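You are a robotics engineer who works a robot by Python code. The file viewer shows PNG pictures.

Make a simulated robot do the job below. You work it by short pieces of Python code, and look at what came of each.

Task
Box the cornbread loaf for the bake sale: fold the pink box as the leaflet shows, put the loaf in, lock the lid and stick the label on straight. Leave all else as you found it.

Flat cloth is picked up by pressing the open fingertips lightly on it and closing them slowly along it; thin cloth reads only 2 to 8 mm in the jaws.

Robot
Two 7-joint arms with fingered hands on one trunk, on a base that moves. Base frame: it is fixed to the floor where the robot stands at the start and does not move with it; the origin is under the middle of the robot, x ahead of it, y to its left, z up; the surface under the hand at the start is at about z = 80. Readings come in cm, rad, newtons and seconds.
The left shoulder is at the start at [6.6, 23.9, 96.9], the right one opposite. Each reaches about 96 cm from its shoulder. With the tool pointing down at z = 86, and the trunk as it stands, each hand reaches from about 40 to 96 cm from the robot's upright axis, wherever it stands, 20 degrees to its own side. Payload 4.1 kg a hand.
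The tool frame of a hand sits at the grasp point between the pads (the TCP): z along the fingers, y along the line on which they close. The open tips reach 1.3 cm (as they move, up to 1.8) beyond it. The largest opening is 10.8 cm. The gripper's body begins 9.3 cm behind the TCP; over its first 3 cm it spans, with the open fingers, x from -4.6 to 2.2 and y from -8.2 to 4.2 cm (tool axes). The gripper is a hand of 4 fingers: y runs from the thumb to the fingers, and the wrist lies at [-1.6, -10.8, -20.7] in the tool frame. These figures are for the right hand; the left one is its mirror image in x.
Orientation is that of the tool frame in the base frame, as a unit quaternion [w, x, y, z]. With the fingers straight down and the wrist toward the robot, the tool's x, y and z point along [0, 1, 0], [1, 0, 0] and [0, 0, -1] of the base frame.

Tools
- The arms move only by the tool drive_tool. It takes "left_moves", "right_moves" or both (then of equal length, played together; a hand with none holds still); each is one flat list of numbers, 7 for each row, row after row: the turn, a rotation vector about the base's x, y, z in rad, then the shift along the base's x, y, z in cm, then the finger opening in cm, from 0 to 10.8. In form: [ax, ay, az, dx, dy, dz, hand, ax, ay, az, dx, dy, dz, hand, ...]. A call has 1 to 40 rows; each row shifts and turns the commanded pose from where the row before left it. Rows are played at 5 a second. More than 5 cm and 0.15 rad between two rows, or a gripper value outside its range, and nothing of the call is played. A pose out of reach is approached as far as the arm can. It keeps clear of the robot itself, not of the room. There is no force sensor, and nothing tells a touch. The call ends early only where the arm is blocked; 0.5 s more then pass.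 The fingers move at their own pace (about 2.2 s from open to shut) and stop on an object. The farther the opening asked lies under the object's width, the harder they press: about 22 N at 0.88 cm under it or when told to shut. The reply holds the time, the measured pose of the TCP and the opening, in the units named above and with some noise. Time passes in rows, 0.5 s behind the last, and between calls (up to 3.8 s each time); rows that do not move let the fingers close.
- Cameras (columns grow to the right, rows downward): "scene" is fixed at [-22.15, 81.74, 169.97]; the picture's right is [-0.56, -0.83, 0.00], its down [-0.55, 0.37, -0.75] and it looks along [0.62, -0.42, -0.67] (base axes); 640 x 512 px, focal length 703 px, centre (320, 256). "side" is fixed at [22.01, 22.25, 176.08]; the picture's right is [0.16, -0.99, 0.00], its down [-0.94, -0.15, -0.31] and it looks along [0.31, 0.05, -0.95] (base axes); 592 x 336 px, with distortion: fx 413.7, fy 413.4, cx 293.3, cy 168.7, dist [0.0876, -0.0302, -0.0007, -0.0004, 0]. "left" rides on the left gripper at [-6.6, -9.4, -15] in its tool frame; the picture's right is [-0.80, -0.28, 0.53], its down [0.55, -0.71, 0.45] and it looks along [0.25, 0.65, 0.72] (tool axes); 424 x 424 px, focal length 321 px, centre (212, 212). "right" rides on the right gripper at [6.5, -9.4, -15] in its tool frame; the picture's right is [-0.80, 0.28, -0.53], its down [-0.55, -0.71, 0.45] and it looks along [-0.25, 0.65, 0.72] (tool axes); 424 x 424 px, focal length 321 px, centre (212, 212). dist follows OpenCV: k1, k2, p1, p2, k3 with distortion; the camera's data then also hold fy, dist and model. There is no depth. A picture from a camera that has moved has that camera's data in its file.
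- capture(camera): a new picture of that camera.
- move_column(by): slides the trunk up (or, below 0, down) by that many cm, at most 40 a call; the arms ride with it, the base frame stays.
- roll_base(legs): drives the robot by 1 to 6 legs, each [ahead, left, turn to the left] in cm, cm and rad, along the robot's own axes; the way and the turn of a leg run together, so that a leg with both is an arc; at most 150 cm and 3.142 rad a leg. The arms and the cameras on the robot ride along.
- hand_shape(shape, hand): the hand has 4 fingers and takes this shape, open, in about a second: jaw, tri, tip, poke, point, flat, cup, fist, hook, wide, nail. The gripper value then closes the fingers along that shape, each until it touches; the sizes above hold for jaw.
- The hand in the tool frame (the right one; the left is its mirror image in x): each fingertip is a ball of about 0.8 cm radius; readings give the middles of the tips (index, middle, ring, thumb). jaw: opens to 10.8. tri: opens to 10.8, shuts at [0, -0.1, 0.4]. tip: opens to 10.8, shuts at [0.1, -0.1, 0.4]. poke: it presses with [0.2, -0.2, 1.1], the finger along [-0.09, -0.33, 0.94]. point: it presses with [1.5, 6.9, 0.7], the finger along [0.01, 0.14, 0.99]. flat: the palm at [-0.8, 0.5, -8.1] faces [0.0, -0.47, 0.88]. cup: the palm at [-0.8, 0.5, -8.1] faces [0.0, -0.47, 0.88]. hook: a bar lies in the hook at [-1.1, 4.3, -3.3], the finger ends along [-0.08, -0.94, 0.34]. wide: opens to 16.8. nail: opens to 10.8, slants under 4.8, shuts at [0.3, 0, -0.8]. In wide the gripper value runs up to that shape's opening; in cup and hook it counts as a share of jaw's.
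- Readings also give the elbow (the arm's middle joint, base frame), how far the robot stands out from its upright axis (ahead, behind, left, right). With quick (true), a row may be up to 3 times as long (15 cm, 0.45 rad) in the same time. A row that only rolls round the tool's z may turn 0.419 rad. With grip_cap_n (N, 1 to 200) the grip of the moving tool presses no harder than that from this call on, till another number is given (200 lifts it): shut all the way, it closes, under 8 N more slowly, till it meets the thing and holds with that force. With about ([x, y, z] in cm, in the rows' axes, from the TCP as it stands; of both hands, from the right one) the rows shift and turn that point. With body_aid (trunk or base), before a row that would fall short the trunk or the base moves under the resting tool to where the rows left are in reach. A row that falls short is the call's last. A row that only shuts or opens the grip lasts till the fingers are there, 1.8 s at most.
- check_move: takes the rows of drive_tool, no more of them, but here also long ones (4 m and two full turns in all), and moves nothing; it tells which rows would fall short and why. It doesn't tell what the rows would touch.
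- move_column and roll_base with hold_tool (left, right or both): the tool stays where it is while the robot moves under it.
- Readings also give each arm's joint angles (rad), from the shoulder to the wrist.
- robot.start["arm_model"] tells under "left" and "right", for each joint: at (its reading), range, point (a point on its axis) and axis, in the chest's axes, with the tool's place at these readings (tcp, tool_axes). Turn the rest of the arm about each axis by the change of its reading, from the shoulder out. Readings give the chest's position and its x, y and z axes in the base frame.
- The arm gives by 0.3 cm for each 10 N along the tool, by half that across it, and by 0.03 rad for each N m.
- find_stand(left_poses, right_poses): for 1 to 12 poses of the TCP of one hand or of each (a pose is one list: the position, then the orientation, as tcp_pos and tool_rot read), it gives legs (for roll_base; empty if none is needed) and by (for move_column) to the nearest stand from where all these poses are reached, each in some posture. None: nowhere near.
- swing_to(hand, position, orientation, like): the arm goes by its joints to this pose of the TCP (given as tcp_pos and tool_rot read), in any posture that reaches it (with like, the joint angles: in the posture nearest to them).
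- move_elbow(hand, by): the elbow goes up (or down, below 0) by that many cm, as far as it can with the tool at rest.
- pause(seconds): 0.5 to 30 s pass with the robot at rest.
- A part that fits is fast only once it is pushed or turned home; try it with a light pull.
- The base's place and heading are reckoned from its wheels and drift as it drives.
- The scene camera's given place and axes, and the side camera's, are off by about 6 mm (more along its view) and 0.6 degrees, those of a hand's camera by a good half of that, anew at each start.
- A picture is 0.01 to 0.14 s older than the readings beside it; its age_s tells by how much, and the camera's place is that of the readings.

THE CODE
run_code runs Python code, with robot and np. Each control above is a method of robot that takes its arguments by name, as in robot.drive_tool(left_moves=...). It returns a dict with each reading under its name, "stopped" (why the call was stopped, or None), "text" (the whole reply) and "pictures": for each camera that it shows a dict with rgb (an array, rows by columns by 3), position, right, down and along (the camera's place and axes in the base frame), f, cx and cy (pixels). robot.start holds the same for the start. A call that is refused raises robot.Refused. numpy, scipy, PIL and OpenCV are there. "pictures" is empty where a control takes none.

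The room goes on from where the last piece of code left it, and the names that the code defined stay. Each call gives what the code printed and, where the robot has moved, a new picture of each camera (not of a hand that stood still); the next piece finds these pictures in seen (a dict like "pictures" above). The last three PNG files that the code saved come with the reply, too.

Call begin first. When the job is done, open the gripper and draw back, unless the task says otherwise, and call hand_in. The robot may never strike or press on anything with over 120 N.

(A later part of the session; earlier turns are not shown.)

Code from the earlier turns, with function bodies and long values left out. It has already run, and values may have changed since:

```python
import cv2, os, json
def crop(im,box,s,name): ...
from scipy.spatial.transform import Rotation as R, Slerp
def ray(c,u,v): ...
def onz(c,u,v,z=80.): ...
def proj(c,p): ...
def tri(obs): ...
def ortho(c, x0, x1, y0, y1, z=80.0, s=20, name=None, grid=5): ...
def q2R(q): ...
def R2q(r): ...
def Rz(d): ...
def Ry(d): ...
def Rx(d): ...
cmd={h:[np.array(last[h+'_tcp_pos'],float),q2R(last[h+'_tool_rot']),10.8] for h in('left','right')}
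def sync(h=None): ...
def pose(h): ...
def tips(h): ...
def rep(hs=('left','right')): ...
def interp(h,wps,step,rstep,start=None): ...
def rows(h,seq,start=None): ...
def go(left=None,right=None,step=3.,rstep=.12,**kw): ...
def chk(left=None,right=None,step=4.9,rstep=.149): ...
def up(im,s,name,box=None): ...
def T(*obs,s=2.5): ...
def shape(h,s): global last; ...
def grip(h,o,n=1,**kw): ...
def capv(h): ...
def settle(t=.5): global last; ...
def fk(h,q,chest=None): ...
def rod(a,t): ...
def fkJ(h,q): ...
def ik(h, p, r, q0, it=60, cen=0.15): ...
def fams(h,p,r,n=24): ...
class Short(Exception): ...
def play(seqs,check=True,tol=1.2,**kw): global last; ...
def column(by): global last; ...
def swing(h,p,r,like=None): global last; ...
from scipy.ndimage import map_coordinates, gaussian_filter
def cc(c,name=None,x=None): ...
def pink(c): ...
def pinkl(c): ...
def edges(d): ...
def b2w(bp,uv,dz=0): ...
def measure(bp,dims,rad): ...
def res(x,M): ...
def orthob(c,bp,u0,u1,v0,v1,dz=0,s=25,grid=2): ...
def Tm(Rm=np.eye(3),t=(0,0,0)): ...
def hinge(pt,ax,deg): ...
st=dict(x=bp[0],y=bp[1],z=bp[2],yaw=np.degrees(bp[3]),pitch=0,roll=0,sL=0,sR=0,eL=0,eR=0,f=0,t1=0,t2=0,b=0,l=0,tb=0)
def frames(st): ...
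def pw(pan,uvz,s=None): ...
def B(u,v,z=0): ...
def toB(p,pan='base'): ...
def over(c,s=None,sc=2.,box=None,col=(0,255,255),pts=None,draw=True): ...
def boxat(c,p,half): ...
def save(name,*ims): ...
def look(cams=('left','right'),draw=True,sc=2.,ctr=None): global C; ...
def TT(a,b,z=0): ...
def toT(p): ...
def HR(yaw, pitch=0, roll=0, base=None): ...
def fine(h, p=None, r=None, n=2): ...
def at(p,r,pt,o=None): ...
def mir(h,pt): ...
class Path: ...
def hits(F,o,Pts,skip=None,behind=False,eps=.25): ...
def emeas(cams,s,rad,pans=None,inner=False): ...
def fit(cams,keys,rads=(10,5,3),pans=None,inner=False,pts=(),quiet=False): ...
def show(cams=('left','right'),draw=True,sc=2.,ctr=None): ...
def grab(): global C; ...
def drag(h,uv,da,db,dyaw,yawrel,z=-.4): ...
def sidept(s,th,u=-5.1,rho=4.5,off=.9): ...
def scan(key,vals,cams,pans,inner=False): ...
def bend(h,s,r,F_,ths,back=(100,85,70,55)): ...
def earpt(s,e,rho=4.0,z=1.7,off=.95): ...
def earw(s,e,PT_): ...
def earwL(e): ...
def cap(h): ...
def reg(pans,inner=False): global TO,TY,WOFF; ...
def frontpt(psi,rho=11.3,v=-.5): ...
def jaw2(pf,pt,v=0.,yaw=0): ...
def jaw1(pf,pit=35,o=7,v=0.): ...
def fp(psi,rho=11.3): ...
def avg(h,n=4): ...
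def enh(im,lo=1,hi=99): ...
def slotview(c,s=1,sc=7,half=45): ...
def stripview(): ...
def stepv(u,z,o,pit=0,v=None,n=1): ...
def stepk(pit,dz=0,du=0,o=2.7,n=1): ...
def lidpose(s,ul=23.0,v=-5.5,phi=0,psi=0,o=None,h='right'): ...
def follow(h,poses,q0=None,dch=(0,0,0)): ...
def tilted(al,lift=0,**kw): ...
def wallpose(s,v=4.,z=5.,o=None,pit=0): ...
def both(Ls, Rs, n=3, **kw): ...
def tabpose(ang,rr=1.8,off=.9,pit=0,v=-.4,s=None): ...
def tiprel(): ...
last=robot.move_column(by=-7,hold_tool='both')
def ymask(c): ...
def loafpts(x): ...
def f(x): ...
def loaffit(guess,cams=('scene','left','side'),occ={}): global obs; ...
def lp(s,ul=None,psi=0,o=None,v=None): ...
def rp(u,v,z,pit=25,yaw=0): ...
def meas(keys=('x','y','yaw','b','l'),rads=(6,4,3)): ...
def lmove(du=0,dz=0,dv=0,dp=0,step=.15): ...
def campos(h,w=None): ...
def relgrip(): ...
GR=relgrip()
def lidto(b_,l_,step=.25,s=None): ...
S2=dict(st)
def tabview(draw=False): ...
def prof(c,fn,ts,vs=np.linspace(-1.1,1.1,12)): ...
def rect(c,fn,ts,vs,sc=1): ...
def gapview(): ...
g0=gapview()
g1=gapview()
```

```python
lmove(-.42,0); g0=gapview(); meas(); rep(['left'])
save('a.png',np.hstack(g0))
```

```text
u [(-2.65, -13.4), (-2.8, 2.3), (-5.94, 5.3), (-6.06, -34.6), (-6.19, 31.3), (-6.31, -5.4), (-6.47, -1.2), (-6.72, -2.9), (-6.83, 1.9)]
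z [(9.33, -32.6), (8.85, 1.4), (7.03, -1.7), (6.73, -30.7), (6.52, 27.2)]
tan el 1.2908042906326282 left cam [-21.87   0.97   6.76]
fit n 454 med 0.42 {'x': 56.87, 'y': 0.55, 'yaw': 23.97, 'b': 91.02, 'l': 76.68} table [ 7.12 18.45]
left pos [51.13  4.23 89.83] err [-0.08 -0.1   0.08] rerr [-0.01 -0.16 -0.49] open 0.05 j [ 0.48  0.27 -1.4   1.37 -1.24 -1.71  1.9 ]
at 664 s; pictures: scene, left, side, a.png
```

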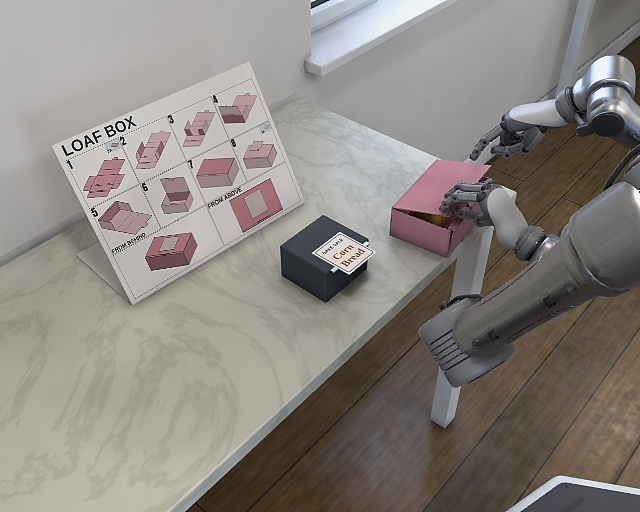

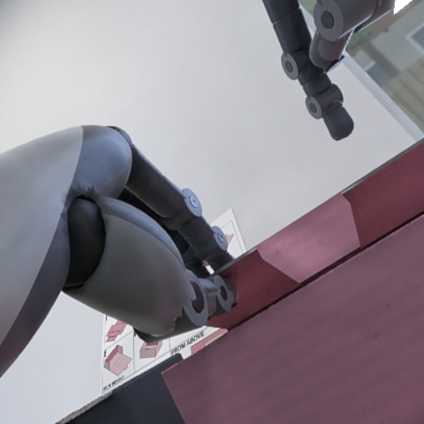

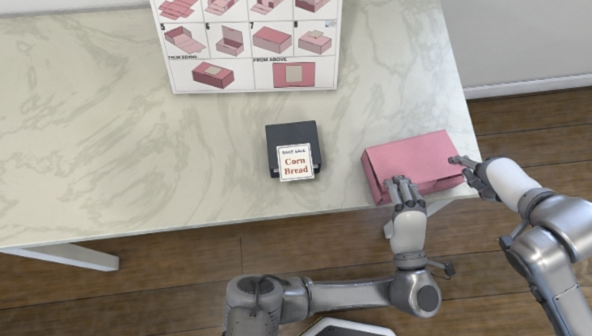

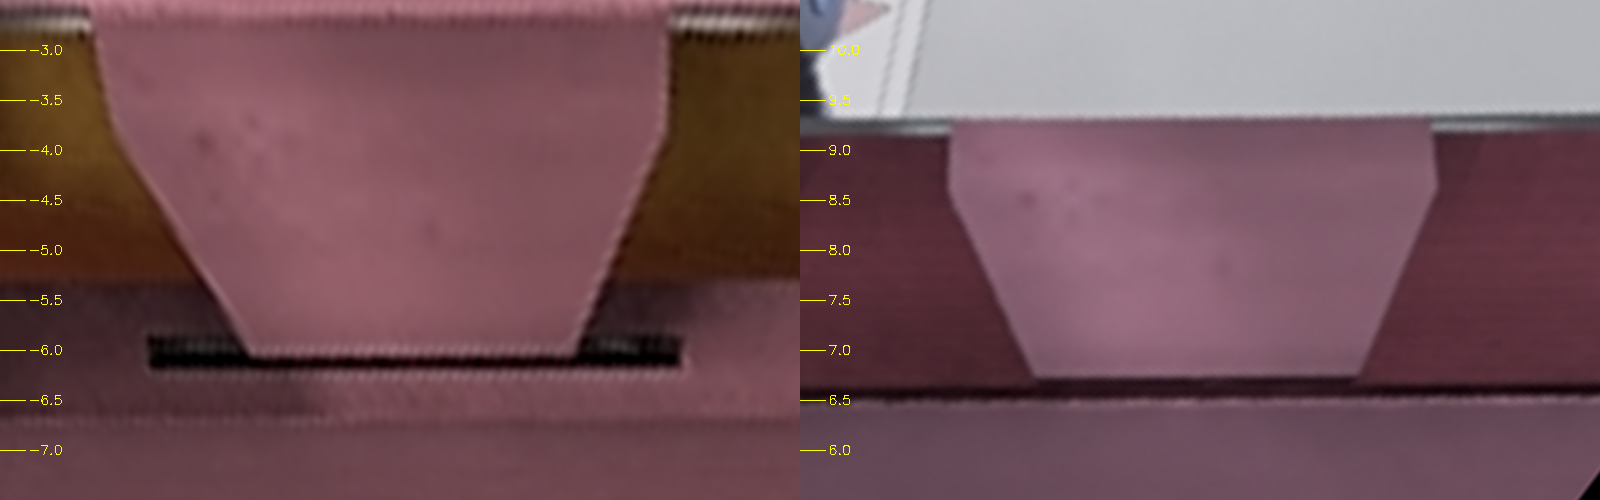

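```python
lmove(.1,-.15); g0=gapview(); rep(['left'])
lmove(0,-.25); g1=gapview(); rep(['left'])
save('a.png',np.vstack([np.hstack(g0),np.hstack(g1)]))
```

```text
u [(-2.74, -13.1), (-2.89, 2.3), (-5.78, -1.6), (-5.95, 4.2), (-6.07, -30.8), (-6.19, 33.7), (-6.31, -6.0), (-6.46, -1.4), (-6.7, -4.3), (-6.83, 2.1)]
z [(9.23, -33.0), (8.78, 1.5), (7.14, -1.9), (6.88, -2.5), (6.68, -11.5), (6.61, 13.0)]
tan el 1.289833296634225 left cam [-21.68   0.98   6.64]
left pos [51.21  4.27 89.62] err [-0.09 -0.1   0.02] rerr [-0.01 -0.16 -0.49] open 0.07 j [ 0.48  0.27 -1.41  1.36 -1.24 -1.71  1.9 ]
u [(-2.9, -1.3), (-3.16, -11.1), (-3.32, 2.0), (-5.89, -2.0), (-6.08, -3.3), (-6.2, 10.9), (-6.32, -2.2), (-6.45, -1.4), (-6.69, -6.5), (-6.81, 2.3)]
z [(8.9, -33.4), (8.45, 1.5), (7.16, -1.3), (6.95, -2.2), (6.81, -1.6), (6.64, -6.3)]
tan el 1.2898316833369114 left cam [-21.79   1.07   6.34]
left pos [51.26  4.3  89.17] err [-0.04 -0.07 -0.18] rerr [-0.05 -0.22 -0.41] open 0.1 j [ 0.47  0.27 -1.41  1.35 -1.24 -1.71  1.92]
at 666 s; pictures: scene, left, side, a.png
```

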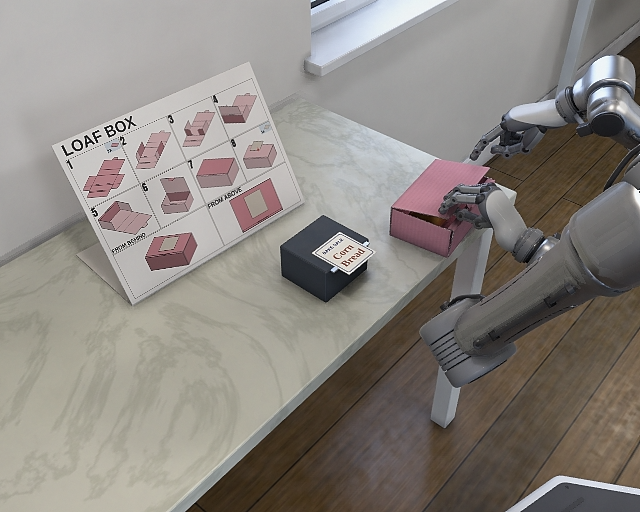

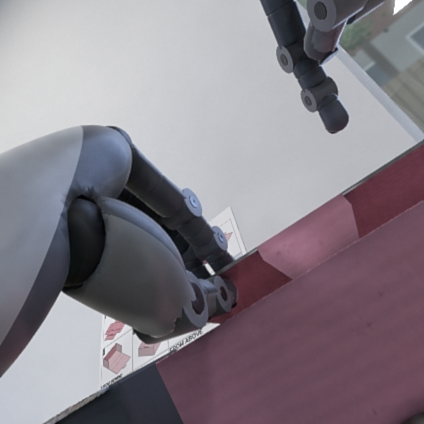

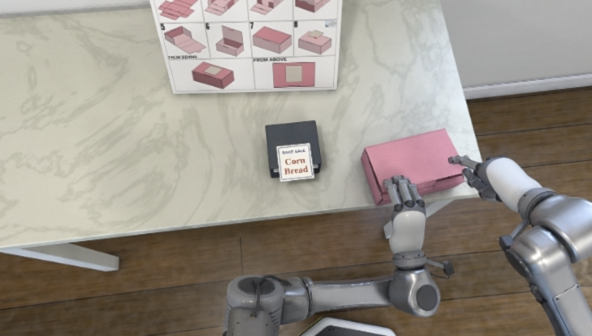

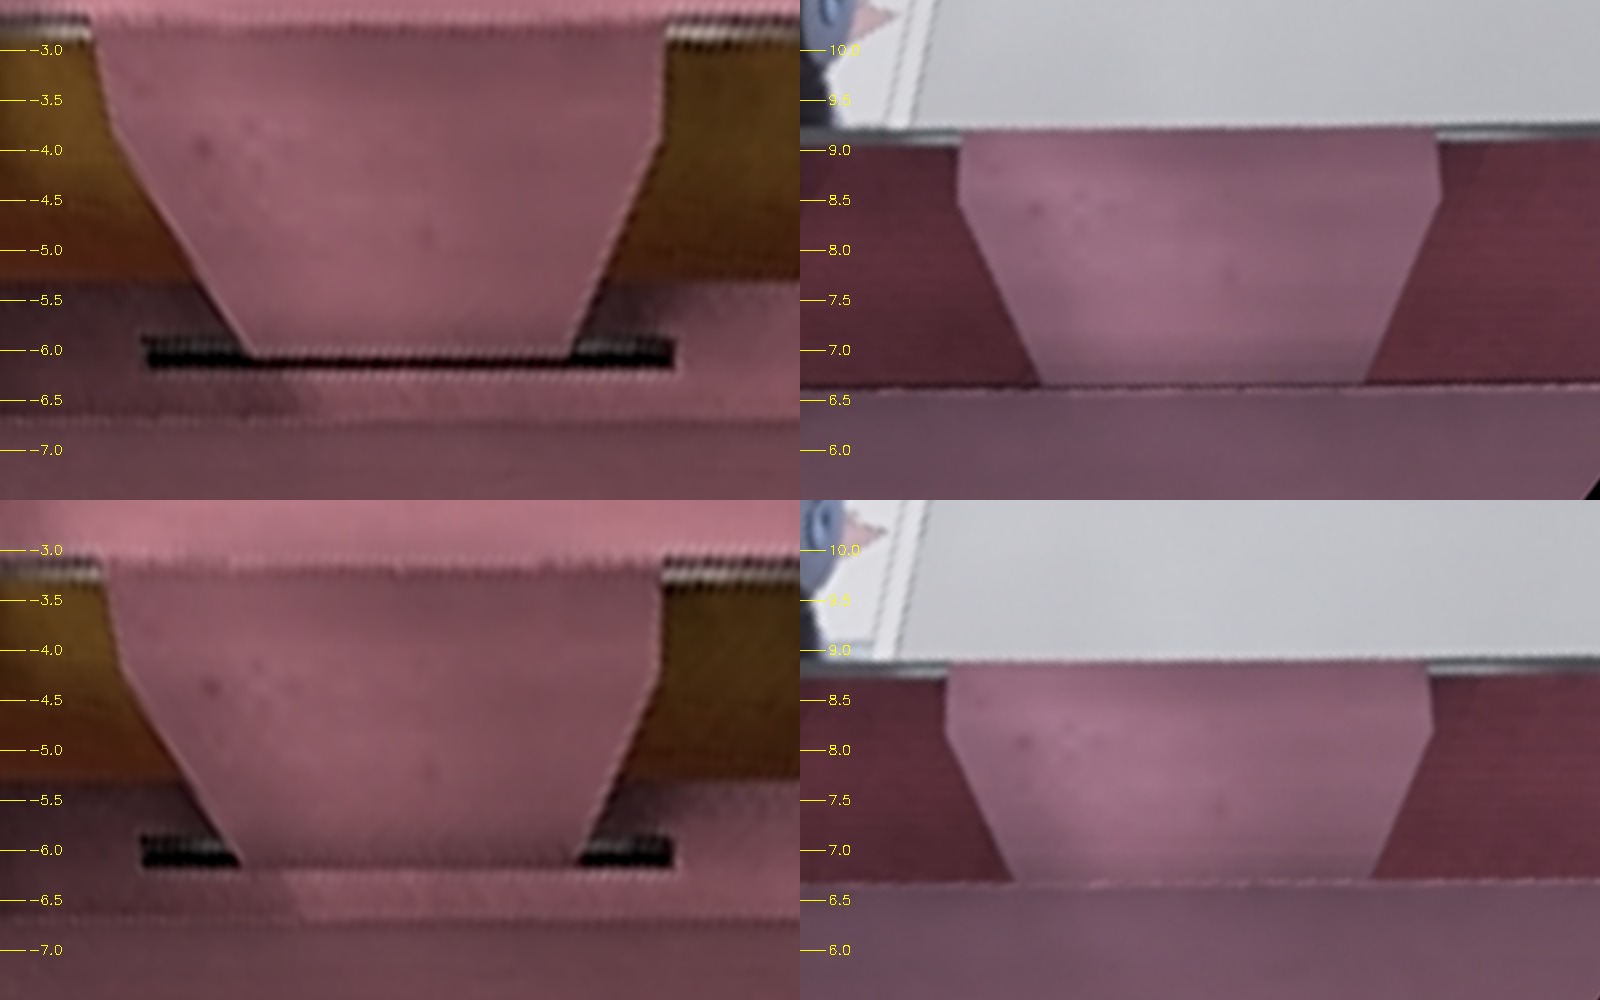

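```python
lmove(-.03,-.15); g0=gapview(); meas()
zl=toB(pw('lid',(22.9,-4.5,-.17))); print(zl,toB(tips('left')))
go(right=[rp(zl[0],-5,zl[2]+3,30,25)],step=1.5,rstep=.08); fine('right')
go(right=[rp(zl[0],-4.6,zl[2]+.8,30,25),rp(zl[0],-4.6,zl[2]+.8-1.1,30,25)],step=.4)
print(last['right_fingertips'],toB(tips('right')))
meas(); rep(); show(ctr=B(0,0,6),draw=False); save('c.png',np.hstack(g0))
```

```text
u [(-3.04, -1.3), (-3.37, -12.1), (-3.52, 2.5), (-5.87, -1.8), (-6.08, -3.1), (-6.2, 9.6), (-6.32, -1.9), (-6.45, -1.4), (-6.69, -7.1), (-6.81, 2.5)]
z [(8.62, -30.9), (8.19, 1.6), (7.03, -1.7), (6.81, -1.8), (6.5, -6.0)]
tan el 1.2905347791586508 left cam [-21.79   0.92   6.11]
fit n 444 med 0.39 {'x': 56.86, 'y': 0.54, 'yaw': 23.87, 'b': 89.31, 'l': 81.79} table [ 7.11 18.45]
[-3.22 -4.5   8.53] [[-3.1   4.72  9.14]
 [-3.03  6.52  9.14]
 [-3.19  8.36  9.23]
 [-3.8   5.58  7.81]]
[[1.52, 7.19, -0.18], [-1.08, -0.76, -6.15], [-2.63, -1.03, -6.81], [1.05, 3.37, -3.05]] [[ -3.    -4.66   8.85]
 [-10.89 -11.16   9.88]
 [-10.76 -12.81  10.31]
 [ -7.12  -7.08   9.35]]
fit n 368 med 0.14 {'x': 56.77, 'y': 0.49, 'yaw': 24.16, 'b': 88.19, 'l': 83.38} table [ 7.01 18.42]
left pos [51.24  4.16 89.  ] err [-0.03 -0.19 -0.2 ] rerr [ 0.01 -0.14 -0.36] open 0.07 j [ 0.47  0.27 -1.41  1.34 -1.24 -1.71  1.92]
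right pos [ 53.13 -10.49  85.17] err [ 0.14 -0.14  0.34] rerr [ 0.76 -0.6  -0.28] open 0.0 j [ 0.15  0.52 -0.54  1.91  0.82 -0.57 -0.32]
at 673 s; pictures: scene, right, side, a.png, b.png, c.png
```

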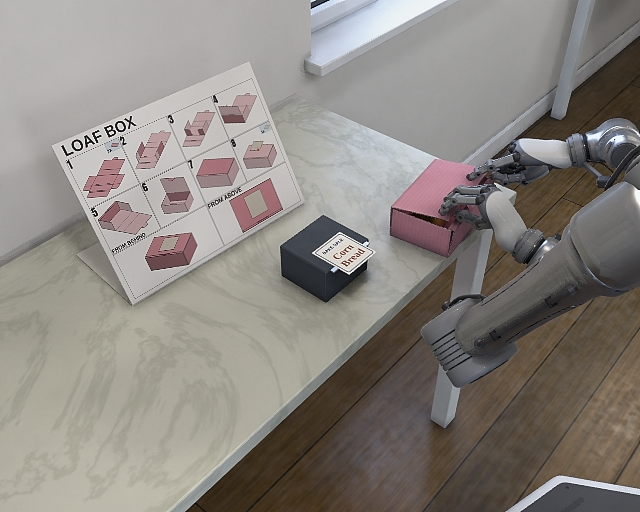

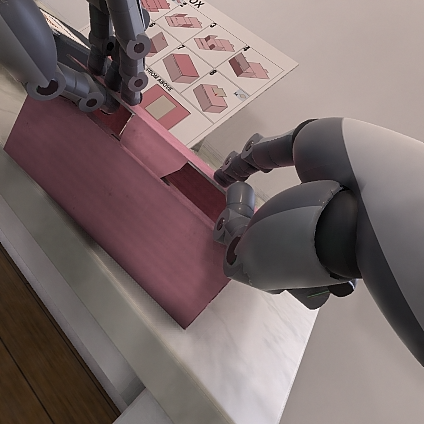

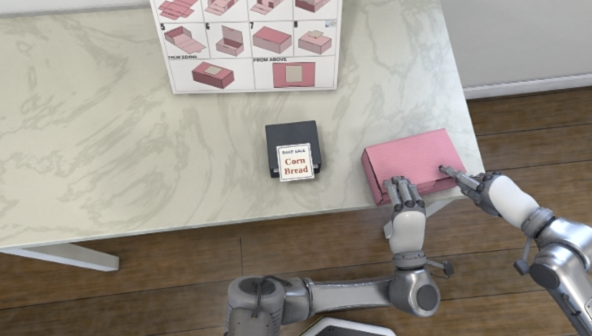

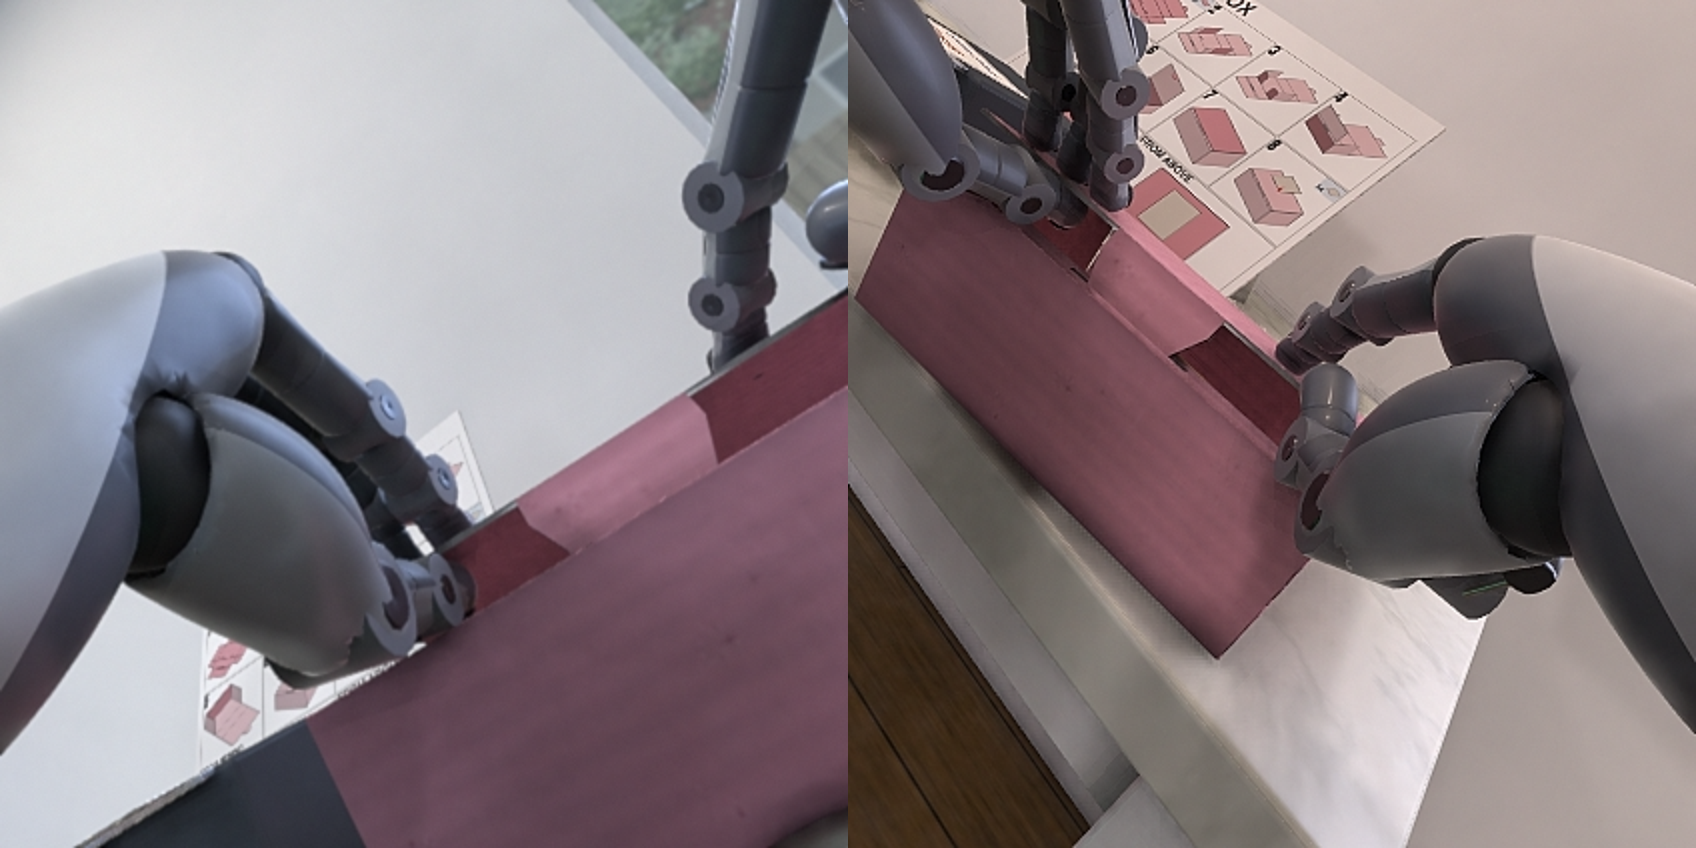

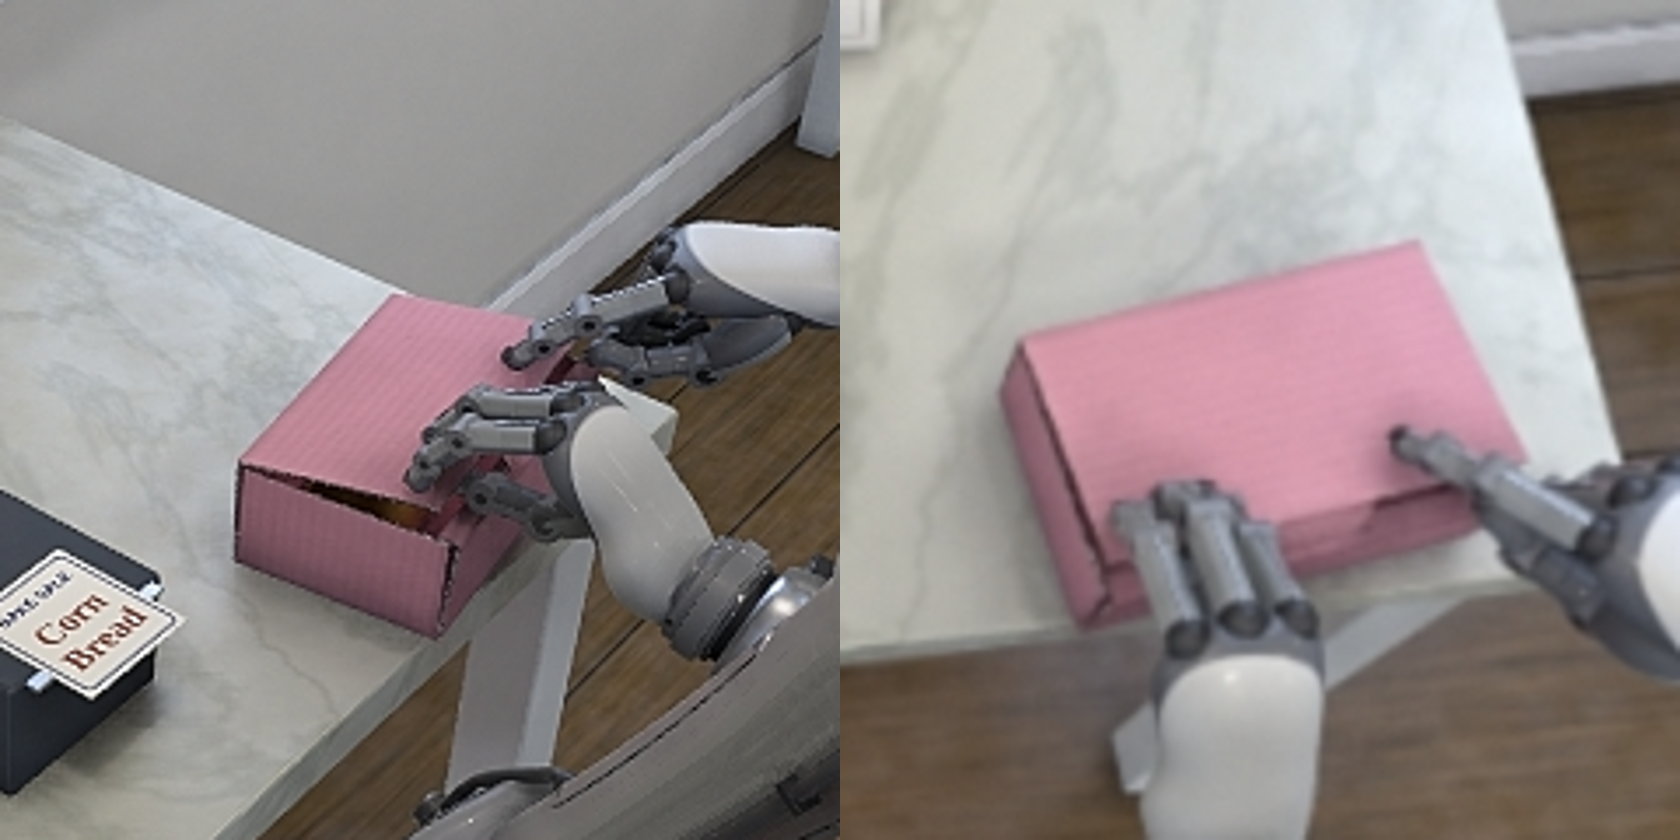

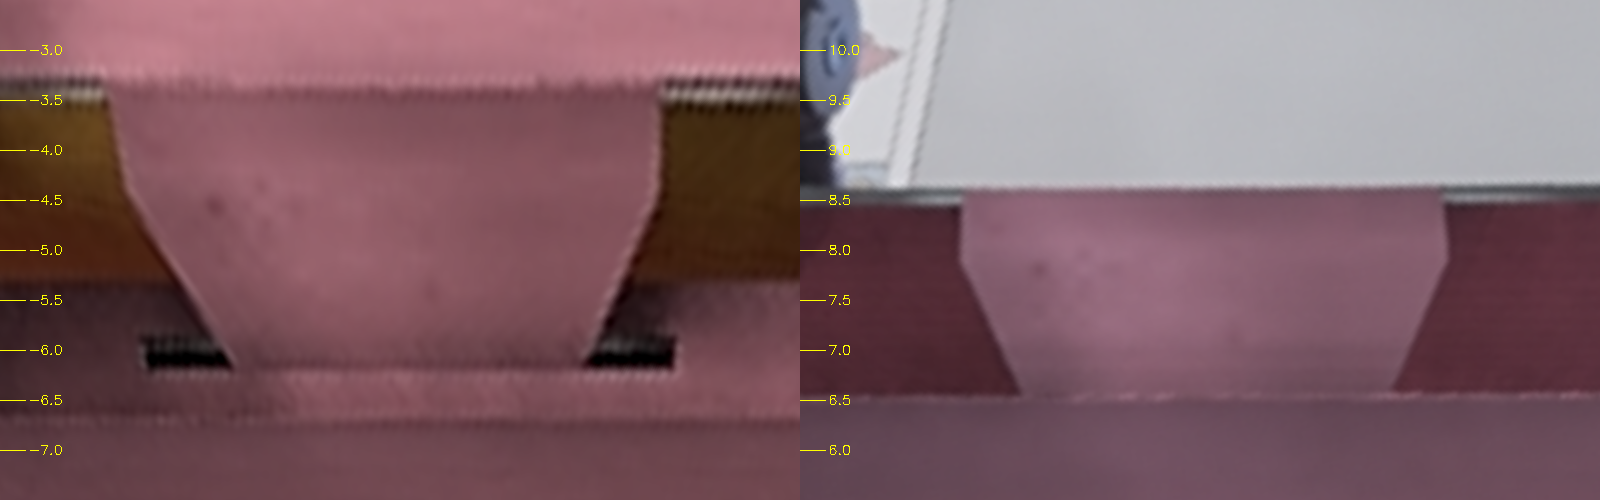

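```python
go(right=[(cmd['right'][0]+[0,0,.4],None,None)],step=.2)
p,r_,_=cmd['left']
go(left=[(p+r_.apply([0,.35,0]),r_,.9)]); grip('left',.9,2); print(toB(tips('left')),toB(tips('right'))[0])
c1=over(avg('right'),sc=2,draw=False)
lmove(-1.5,0,step=.25); print(toB(tips('left')),toB(tips('right'))[0]); c2=over(avg('right'),sc=2,draw=False)
save('c.png',c1,c2); meas(); show(ctr=B(0,0,6),draw=False,cams=())
```

```text
[[-2.88  4.58  9.71]
 [-2.78  6.43  9.63]
 [-2.84  8.21  9.73]
 [-3.72  5.59  7.52]] [-3.35 -4.75  8.81]
[[-4.36  4.72  9.73]
 [-4.25  6.57  9.65]
 [-4.32  8.35  9.75]
 [-5.28  5.75  7.49]] [-3.4  -4.72  8.84]
fit n 372 med 0.22 {'x': 56.17, 'y': 0.47, 'yaw': 27.63, 'b': 89.89, 'l': 83.5} table [ 6.43 18.57]
at 677 s; pictures: scene, left, side, c.png, b.png
```

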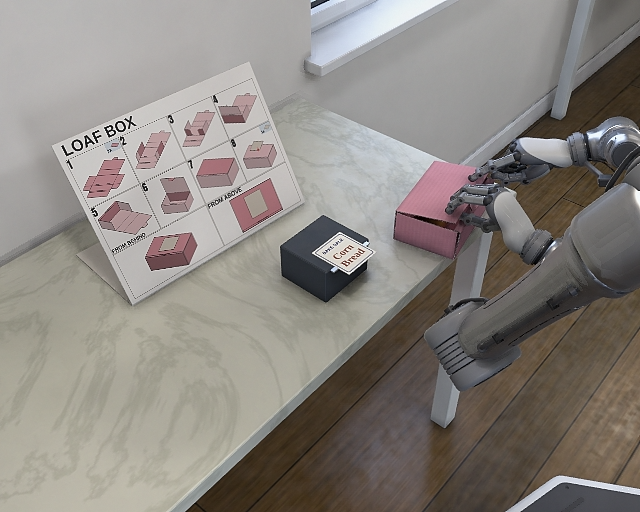

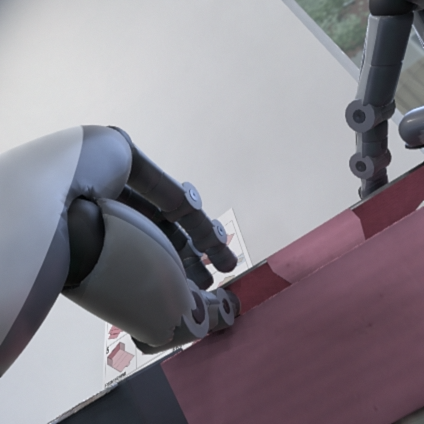

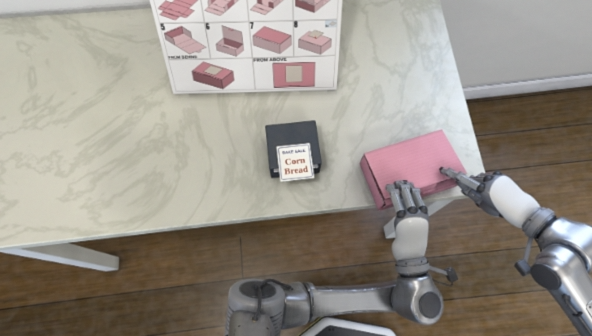

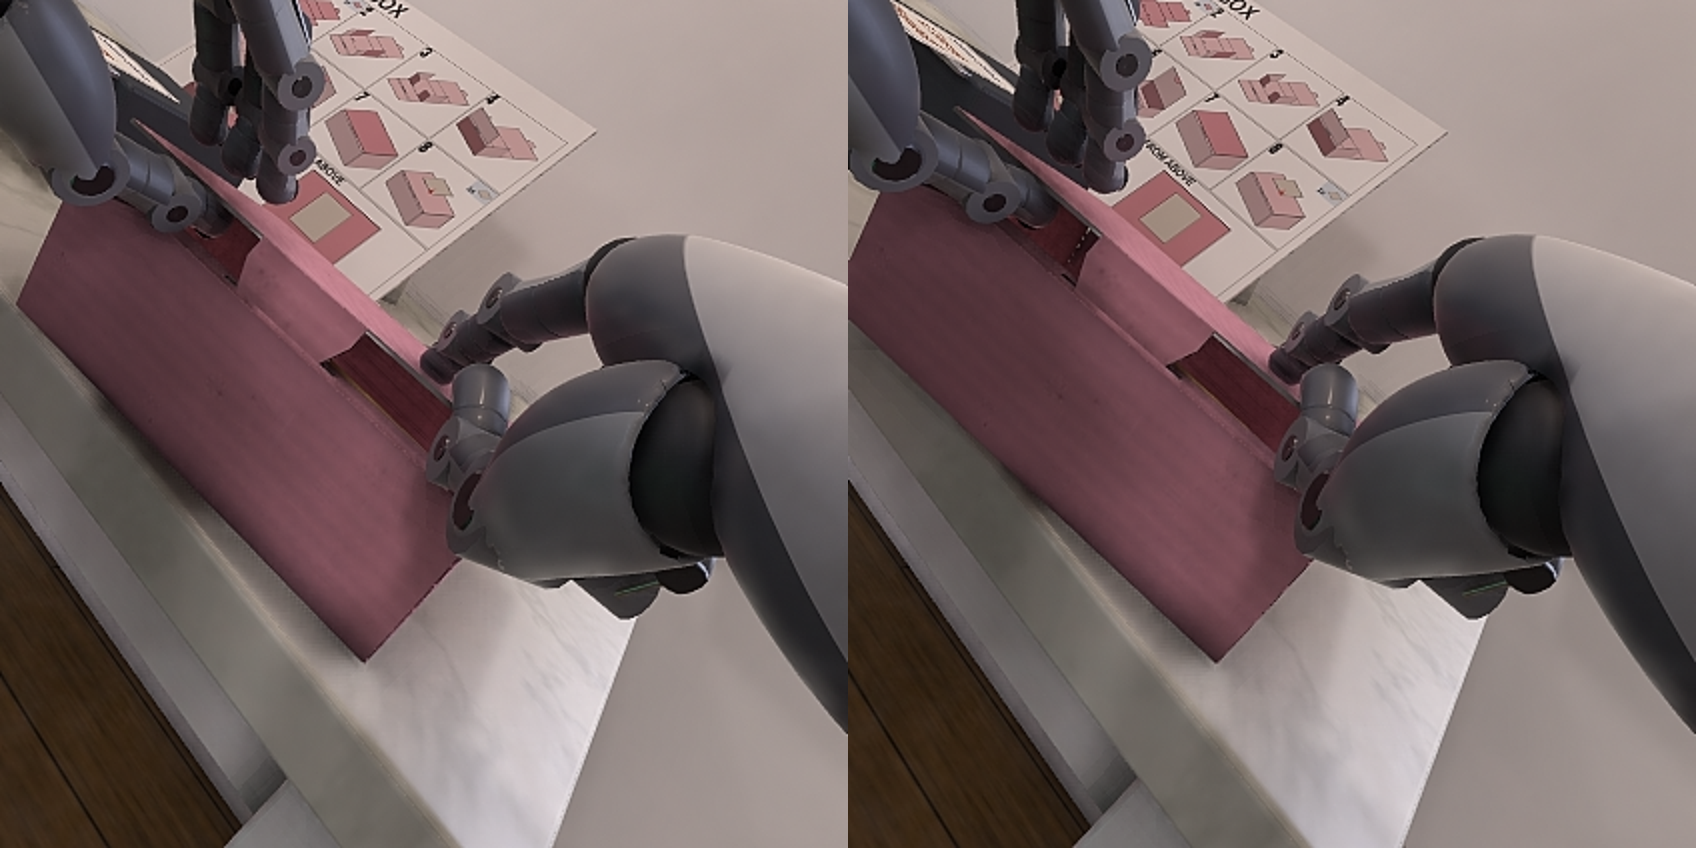

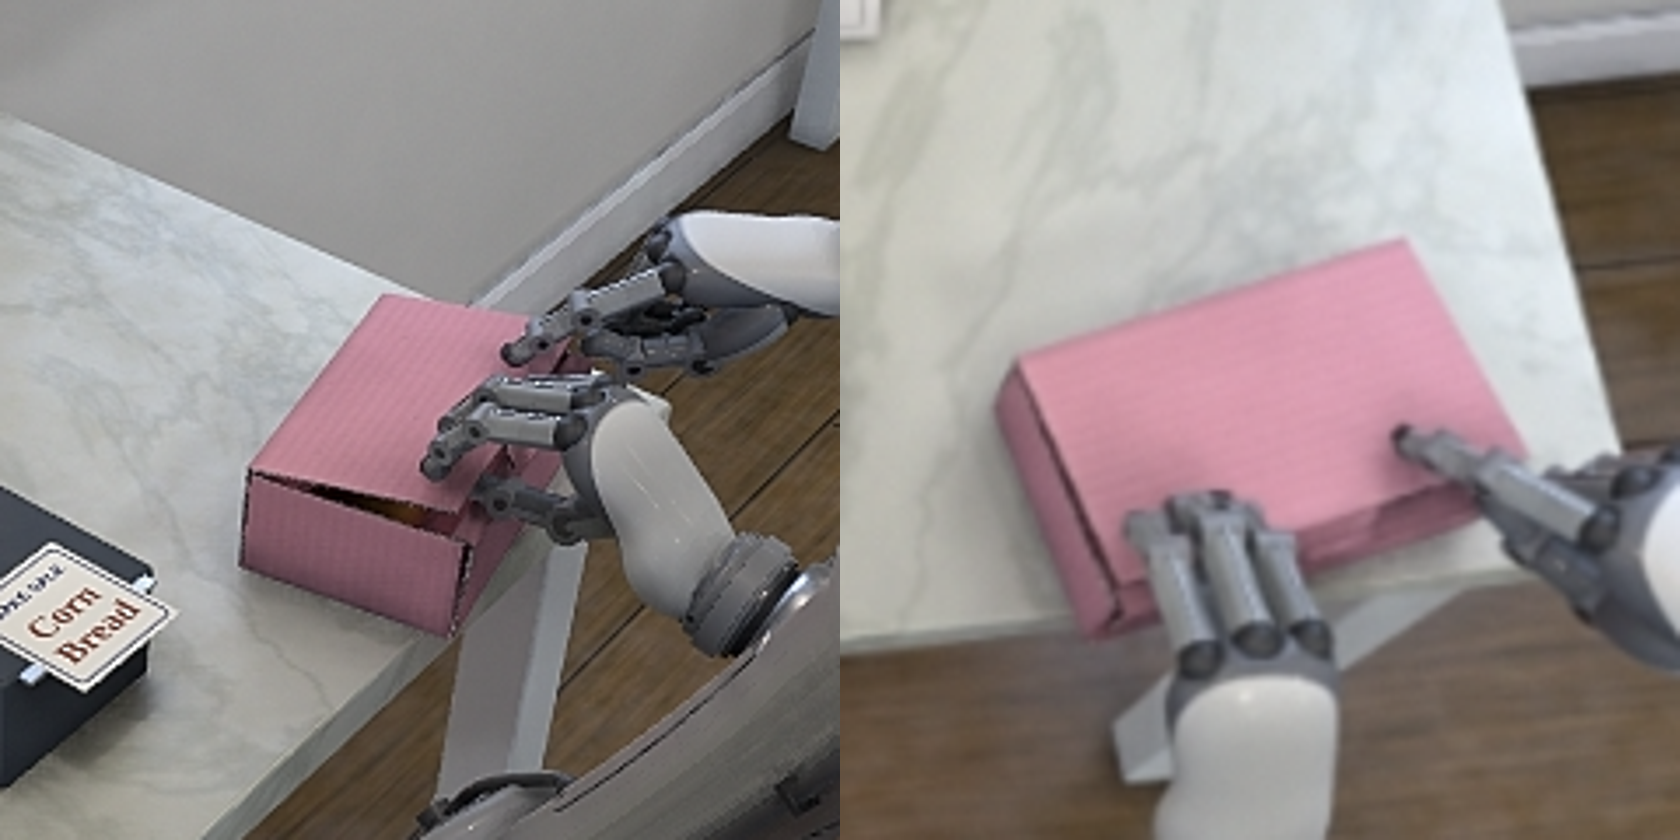

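```python
import inspect
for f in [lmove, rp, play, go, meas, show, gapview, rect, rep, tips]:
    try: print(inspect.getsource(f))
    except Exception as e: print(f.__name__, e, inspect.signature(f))
print(st); print(cmd)
rep()
C=grab()
save('a.png', C['right']['rgb'], C['left']['rgb'], C['scene']['rgb'])
```

```text
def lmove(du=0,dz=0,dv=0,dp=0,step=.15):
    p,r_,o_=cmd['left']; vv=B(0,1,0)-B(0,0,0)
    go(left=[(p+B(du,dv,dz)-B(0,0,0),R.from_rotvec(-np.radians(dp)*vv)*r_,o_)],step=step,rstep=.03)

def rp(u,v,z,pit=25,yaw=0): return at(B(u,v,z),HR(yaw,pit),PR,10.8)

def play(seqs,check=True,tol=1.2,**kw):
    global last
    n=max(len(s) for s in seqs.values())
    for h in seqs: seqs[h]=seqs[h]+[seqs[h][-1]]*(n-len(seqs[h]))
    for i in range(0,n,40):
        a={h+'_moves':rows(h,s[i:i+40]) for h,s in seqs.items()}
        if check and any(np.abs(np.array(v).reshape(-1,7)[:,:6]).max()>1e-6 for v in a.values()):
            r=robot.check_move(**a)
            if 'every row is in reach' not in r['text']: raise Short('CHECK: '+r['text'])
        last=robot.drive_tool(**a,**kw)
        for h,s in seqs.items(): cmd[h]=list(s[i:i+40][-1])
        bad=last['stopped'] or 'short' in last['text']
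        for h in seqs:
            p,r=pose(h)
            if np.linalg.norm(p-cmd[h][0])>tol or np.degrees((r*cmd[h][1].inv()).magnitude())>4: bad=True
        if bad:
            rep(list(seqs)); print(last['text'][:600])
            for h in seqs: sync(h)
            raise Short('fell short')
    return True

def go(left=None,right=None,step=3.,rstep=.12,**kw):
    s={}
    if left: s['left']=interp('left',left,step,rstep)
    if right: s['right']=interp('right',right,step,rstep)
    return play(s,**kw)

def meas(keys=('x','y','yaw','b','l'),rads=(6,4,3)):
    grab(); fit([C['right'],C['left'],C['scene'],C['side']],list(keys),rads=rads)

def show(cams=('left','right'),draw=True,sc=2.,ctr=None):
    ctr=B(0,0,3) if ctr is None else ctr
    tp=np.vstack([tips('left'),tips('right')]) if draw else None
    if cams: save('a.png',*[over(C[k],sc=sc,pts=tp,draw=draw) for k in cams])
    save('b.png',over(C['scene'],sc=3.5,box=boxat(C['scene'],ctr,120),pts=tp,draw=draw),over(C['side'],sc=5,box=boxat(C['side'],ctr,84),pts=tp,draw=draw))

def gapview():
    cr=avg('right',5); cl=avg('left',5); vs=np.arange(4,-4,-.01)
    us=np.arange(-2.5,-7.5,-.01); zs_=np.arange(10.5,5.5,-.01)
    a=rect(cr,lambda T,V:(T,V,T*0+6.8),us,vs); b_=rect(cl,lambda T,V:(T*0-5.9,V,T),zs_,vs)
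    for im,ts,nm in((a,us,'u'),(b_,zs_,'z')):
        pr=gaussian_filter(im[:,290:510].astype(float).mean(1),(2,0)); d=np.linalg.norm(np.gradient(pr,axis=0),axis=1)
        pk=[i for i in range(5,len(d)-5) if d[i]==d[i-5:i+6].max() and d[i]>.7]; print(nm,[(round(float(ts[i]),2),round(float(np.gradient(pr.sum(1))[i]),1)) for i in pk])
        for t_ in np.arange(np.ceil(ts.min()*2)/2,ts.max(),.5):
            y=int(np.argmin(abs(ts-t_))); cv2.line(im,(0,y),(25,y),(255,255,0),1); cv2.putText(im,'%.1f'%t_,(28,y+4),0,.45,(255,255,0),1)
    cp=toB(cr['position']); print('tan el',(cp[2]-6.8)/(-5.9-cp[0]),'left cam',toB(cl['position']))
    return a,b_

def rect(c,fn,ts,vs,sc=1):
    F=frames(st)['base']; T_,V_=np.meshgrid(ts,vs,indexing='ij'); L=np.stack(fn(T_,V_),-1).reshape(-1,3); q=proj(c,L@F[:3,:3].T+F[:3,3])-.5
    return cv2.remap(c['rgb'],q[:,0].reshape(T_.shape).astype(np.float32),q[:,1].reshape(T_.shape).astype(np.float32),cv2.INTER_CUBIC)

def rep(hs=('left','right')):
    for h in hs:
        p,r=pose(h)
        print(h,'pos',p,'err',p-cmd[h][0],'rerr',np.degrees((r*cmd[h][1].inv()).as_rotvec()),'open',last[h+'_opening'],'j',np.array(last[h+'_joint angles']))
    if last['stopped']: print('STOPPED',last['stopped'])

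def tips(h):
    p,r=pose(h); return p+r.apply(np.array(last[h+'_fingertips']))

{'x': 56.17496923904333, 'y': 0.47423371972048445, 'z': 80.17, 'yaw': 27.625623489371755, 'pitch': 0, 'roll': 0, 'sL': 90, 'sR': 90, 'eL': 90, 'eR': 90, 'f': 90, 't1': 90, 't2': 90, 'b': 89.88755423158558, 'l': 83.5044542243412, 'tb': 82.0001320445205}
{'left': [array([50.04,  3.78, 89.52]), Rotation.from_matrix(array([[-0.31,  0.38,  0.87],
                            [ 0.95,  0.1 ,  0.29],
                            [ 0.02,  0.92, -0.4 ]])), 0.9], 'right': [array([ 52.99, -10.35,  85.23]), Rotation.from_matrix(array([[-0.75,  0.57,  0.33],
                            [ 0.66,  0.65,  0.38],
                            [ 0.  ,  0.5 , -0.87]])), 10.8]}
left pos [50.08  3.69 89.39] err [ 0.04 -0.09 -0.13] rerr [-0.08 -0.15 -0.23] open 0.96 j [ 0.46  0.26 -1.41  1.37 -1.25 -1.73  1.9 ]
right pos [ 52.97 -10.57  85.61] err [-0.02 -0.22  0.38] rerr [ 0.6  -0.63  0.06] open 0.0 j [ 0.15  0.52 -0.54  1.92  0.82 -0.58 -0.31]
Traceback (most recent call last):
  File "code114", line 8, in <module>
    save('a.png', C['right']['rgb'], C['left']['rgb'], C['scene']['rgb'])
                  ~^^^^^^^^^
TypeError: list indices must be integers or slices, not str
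at 677 s; pictures: none, as the robot has not moved
```

```python
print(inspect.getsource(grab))
grab(); print(type(C))
show(draw=False,ctr=B(-4,0,6))
print(np.array([toB(t) for t in tips('left')])); print(np.array([toB(t) for t in tips('right')]))
```

```text
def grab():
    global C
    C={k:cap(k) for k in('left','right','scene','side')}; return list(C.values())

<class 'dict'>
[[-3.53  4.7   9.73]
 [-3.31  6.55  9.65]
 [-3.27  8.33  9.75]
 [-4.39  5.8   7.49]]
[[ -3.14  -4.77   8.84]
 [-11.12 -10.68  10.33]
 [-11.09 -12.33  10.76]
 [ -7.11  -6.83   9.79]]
at 677 s; pictures: a.png, b.png
```

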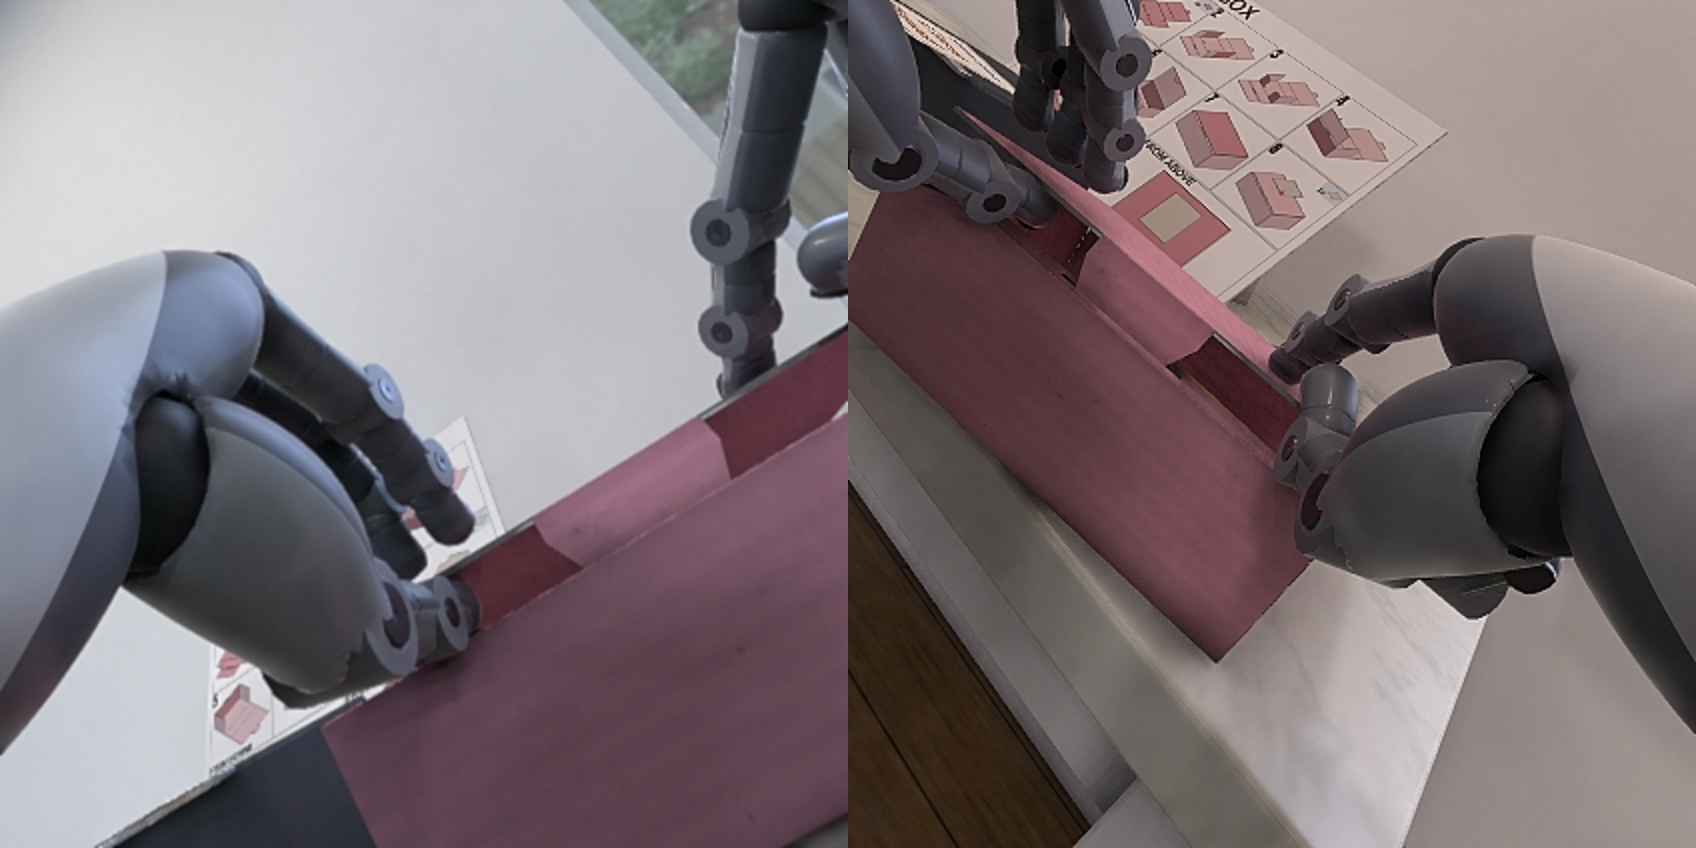

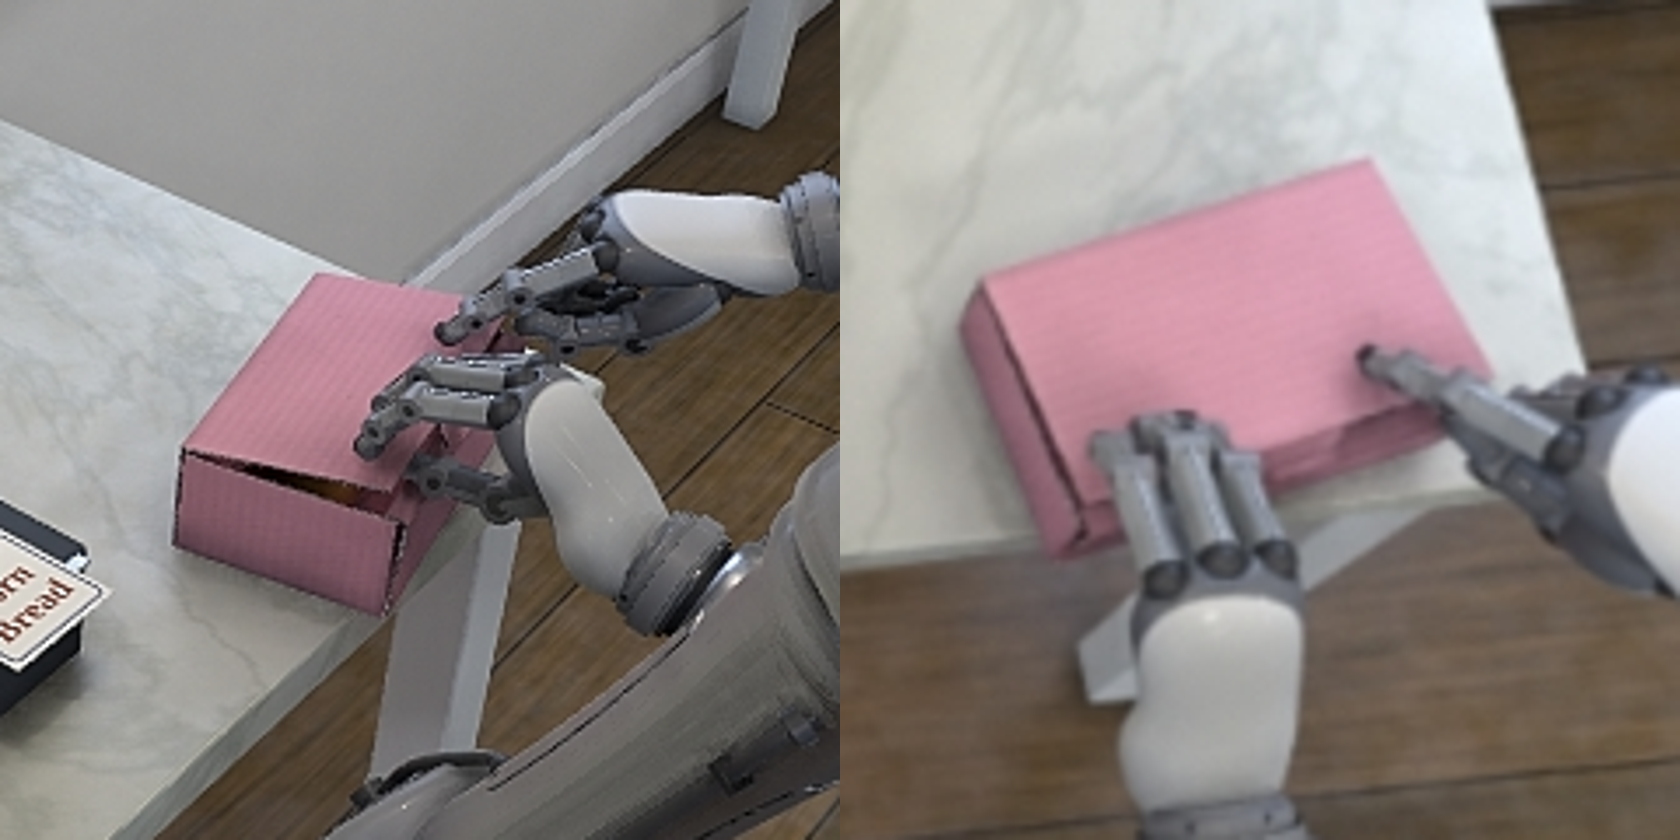

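```python
def rmove(du=0,dz=0,dv=0,step=.15,**kw):
    p,r_,o_=cmd['right']; go(right=[(p+B(du,dv,dz)-B(0,0,0),r_,o_)],step=step,rstep=.03,**kw)
rmove(dz=.35,step=.12); rep()
print(np.array([toB(t) for t in tips('left')])); print(toB(tips('right')[0]))
a,b_=gapview(); save('c.png',a,b_)
grab(); show(draw=False,ctr=B(-4,0,6))
```

```text
left pos [50.04  3.69 89.41] err [ 0.   -0.09 -0.11] rerr [-0.1  -0.18 -0.35] open 0.8 j [ 0.46  0.26 -1.41  1.37 -1.26 -1.73  1.89]
right pos [ 52.91 -10.52  85.65] err [-0.08 -0.17  0.07] rerr [ 0.41 -0.5  -0.16] open 10.37 j [ 0.16  0.52 -0.53  1.92  0.81 -0.59 -0.3 ]
[[-3.56  4.72  9.75]
 [-3.35  6.56  9.67]
 [-3.3   8.34  9.77]
 [-4.28  5.75  7.83]]
[-3.13 -4.88  8.93]
u [(-5.92, 3.9), (-6.16, -1.8), (-6.52, -3.0)]
z [(8.4, -25.9), (7.94, 1.3), (7.11, -1.6), (7.02, -1.5), (6.87, -2.0), (6.54, -5.0)]
tan el 0.35714840198081893 left cam [-22.42   2.18   6.38]
at 678 s; pictures: scene, right, side, c.png, a.png, b.png
```

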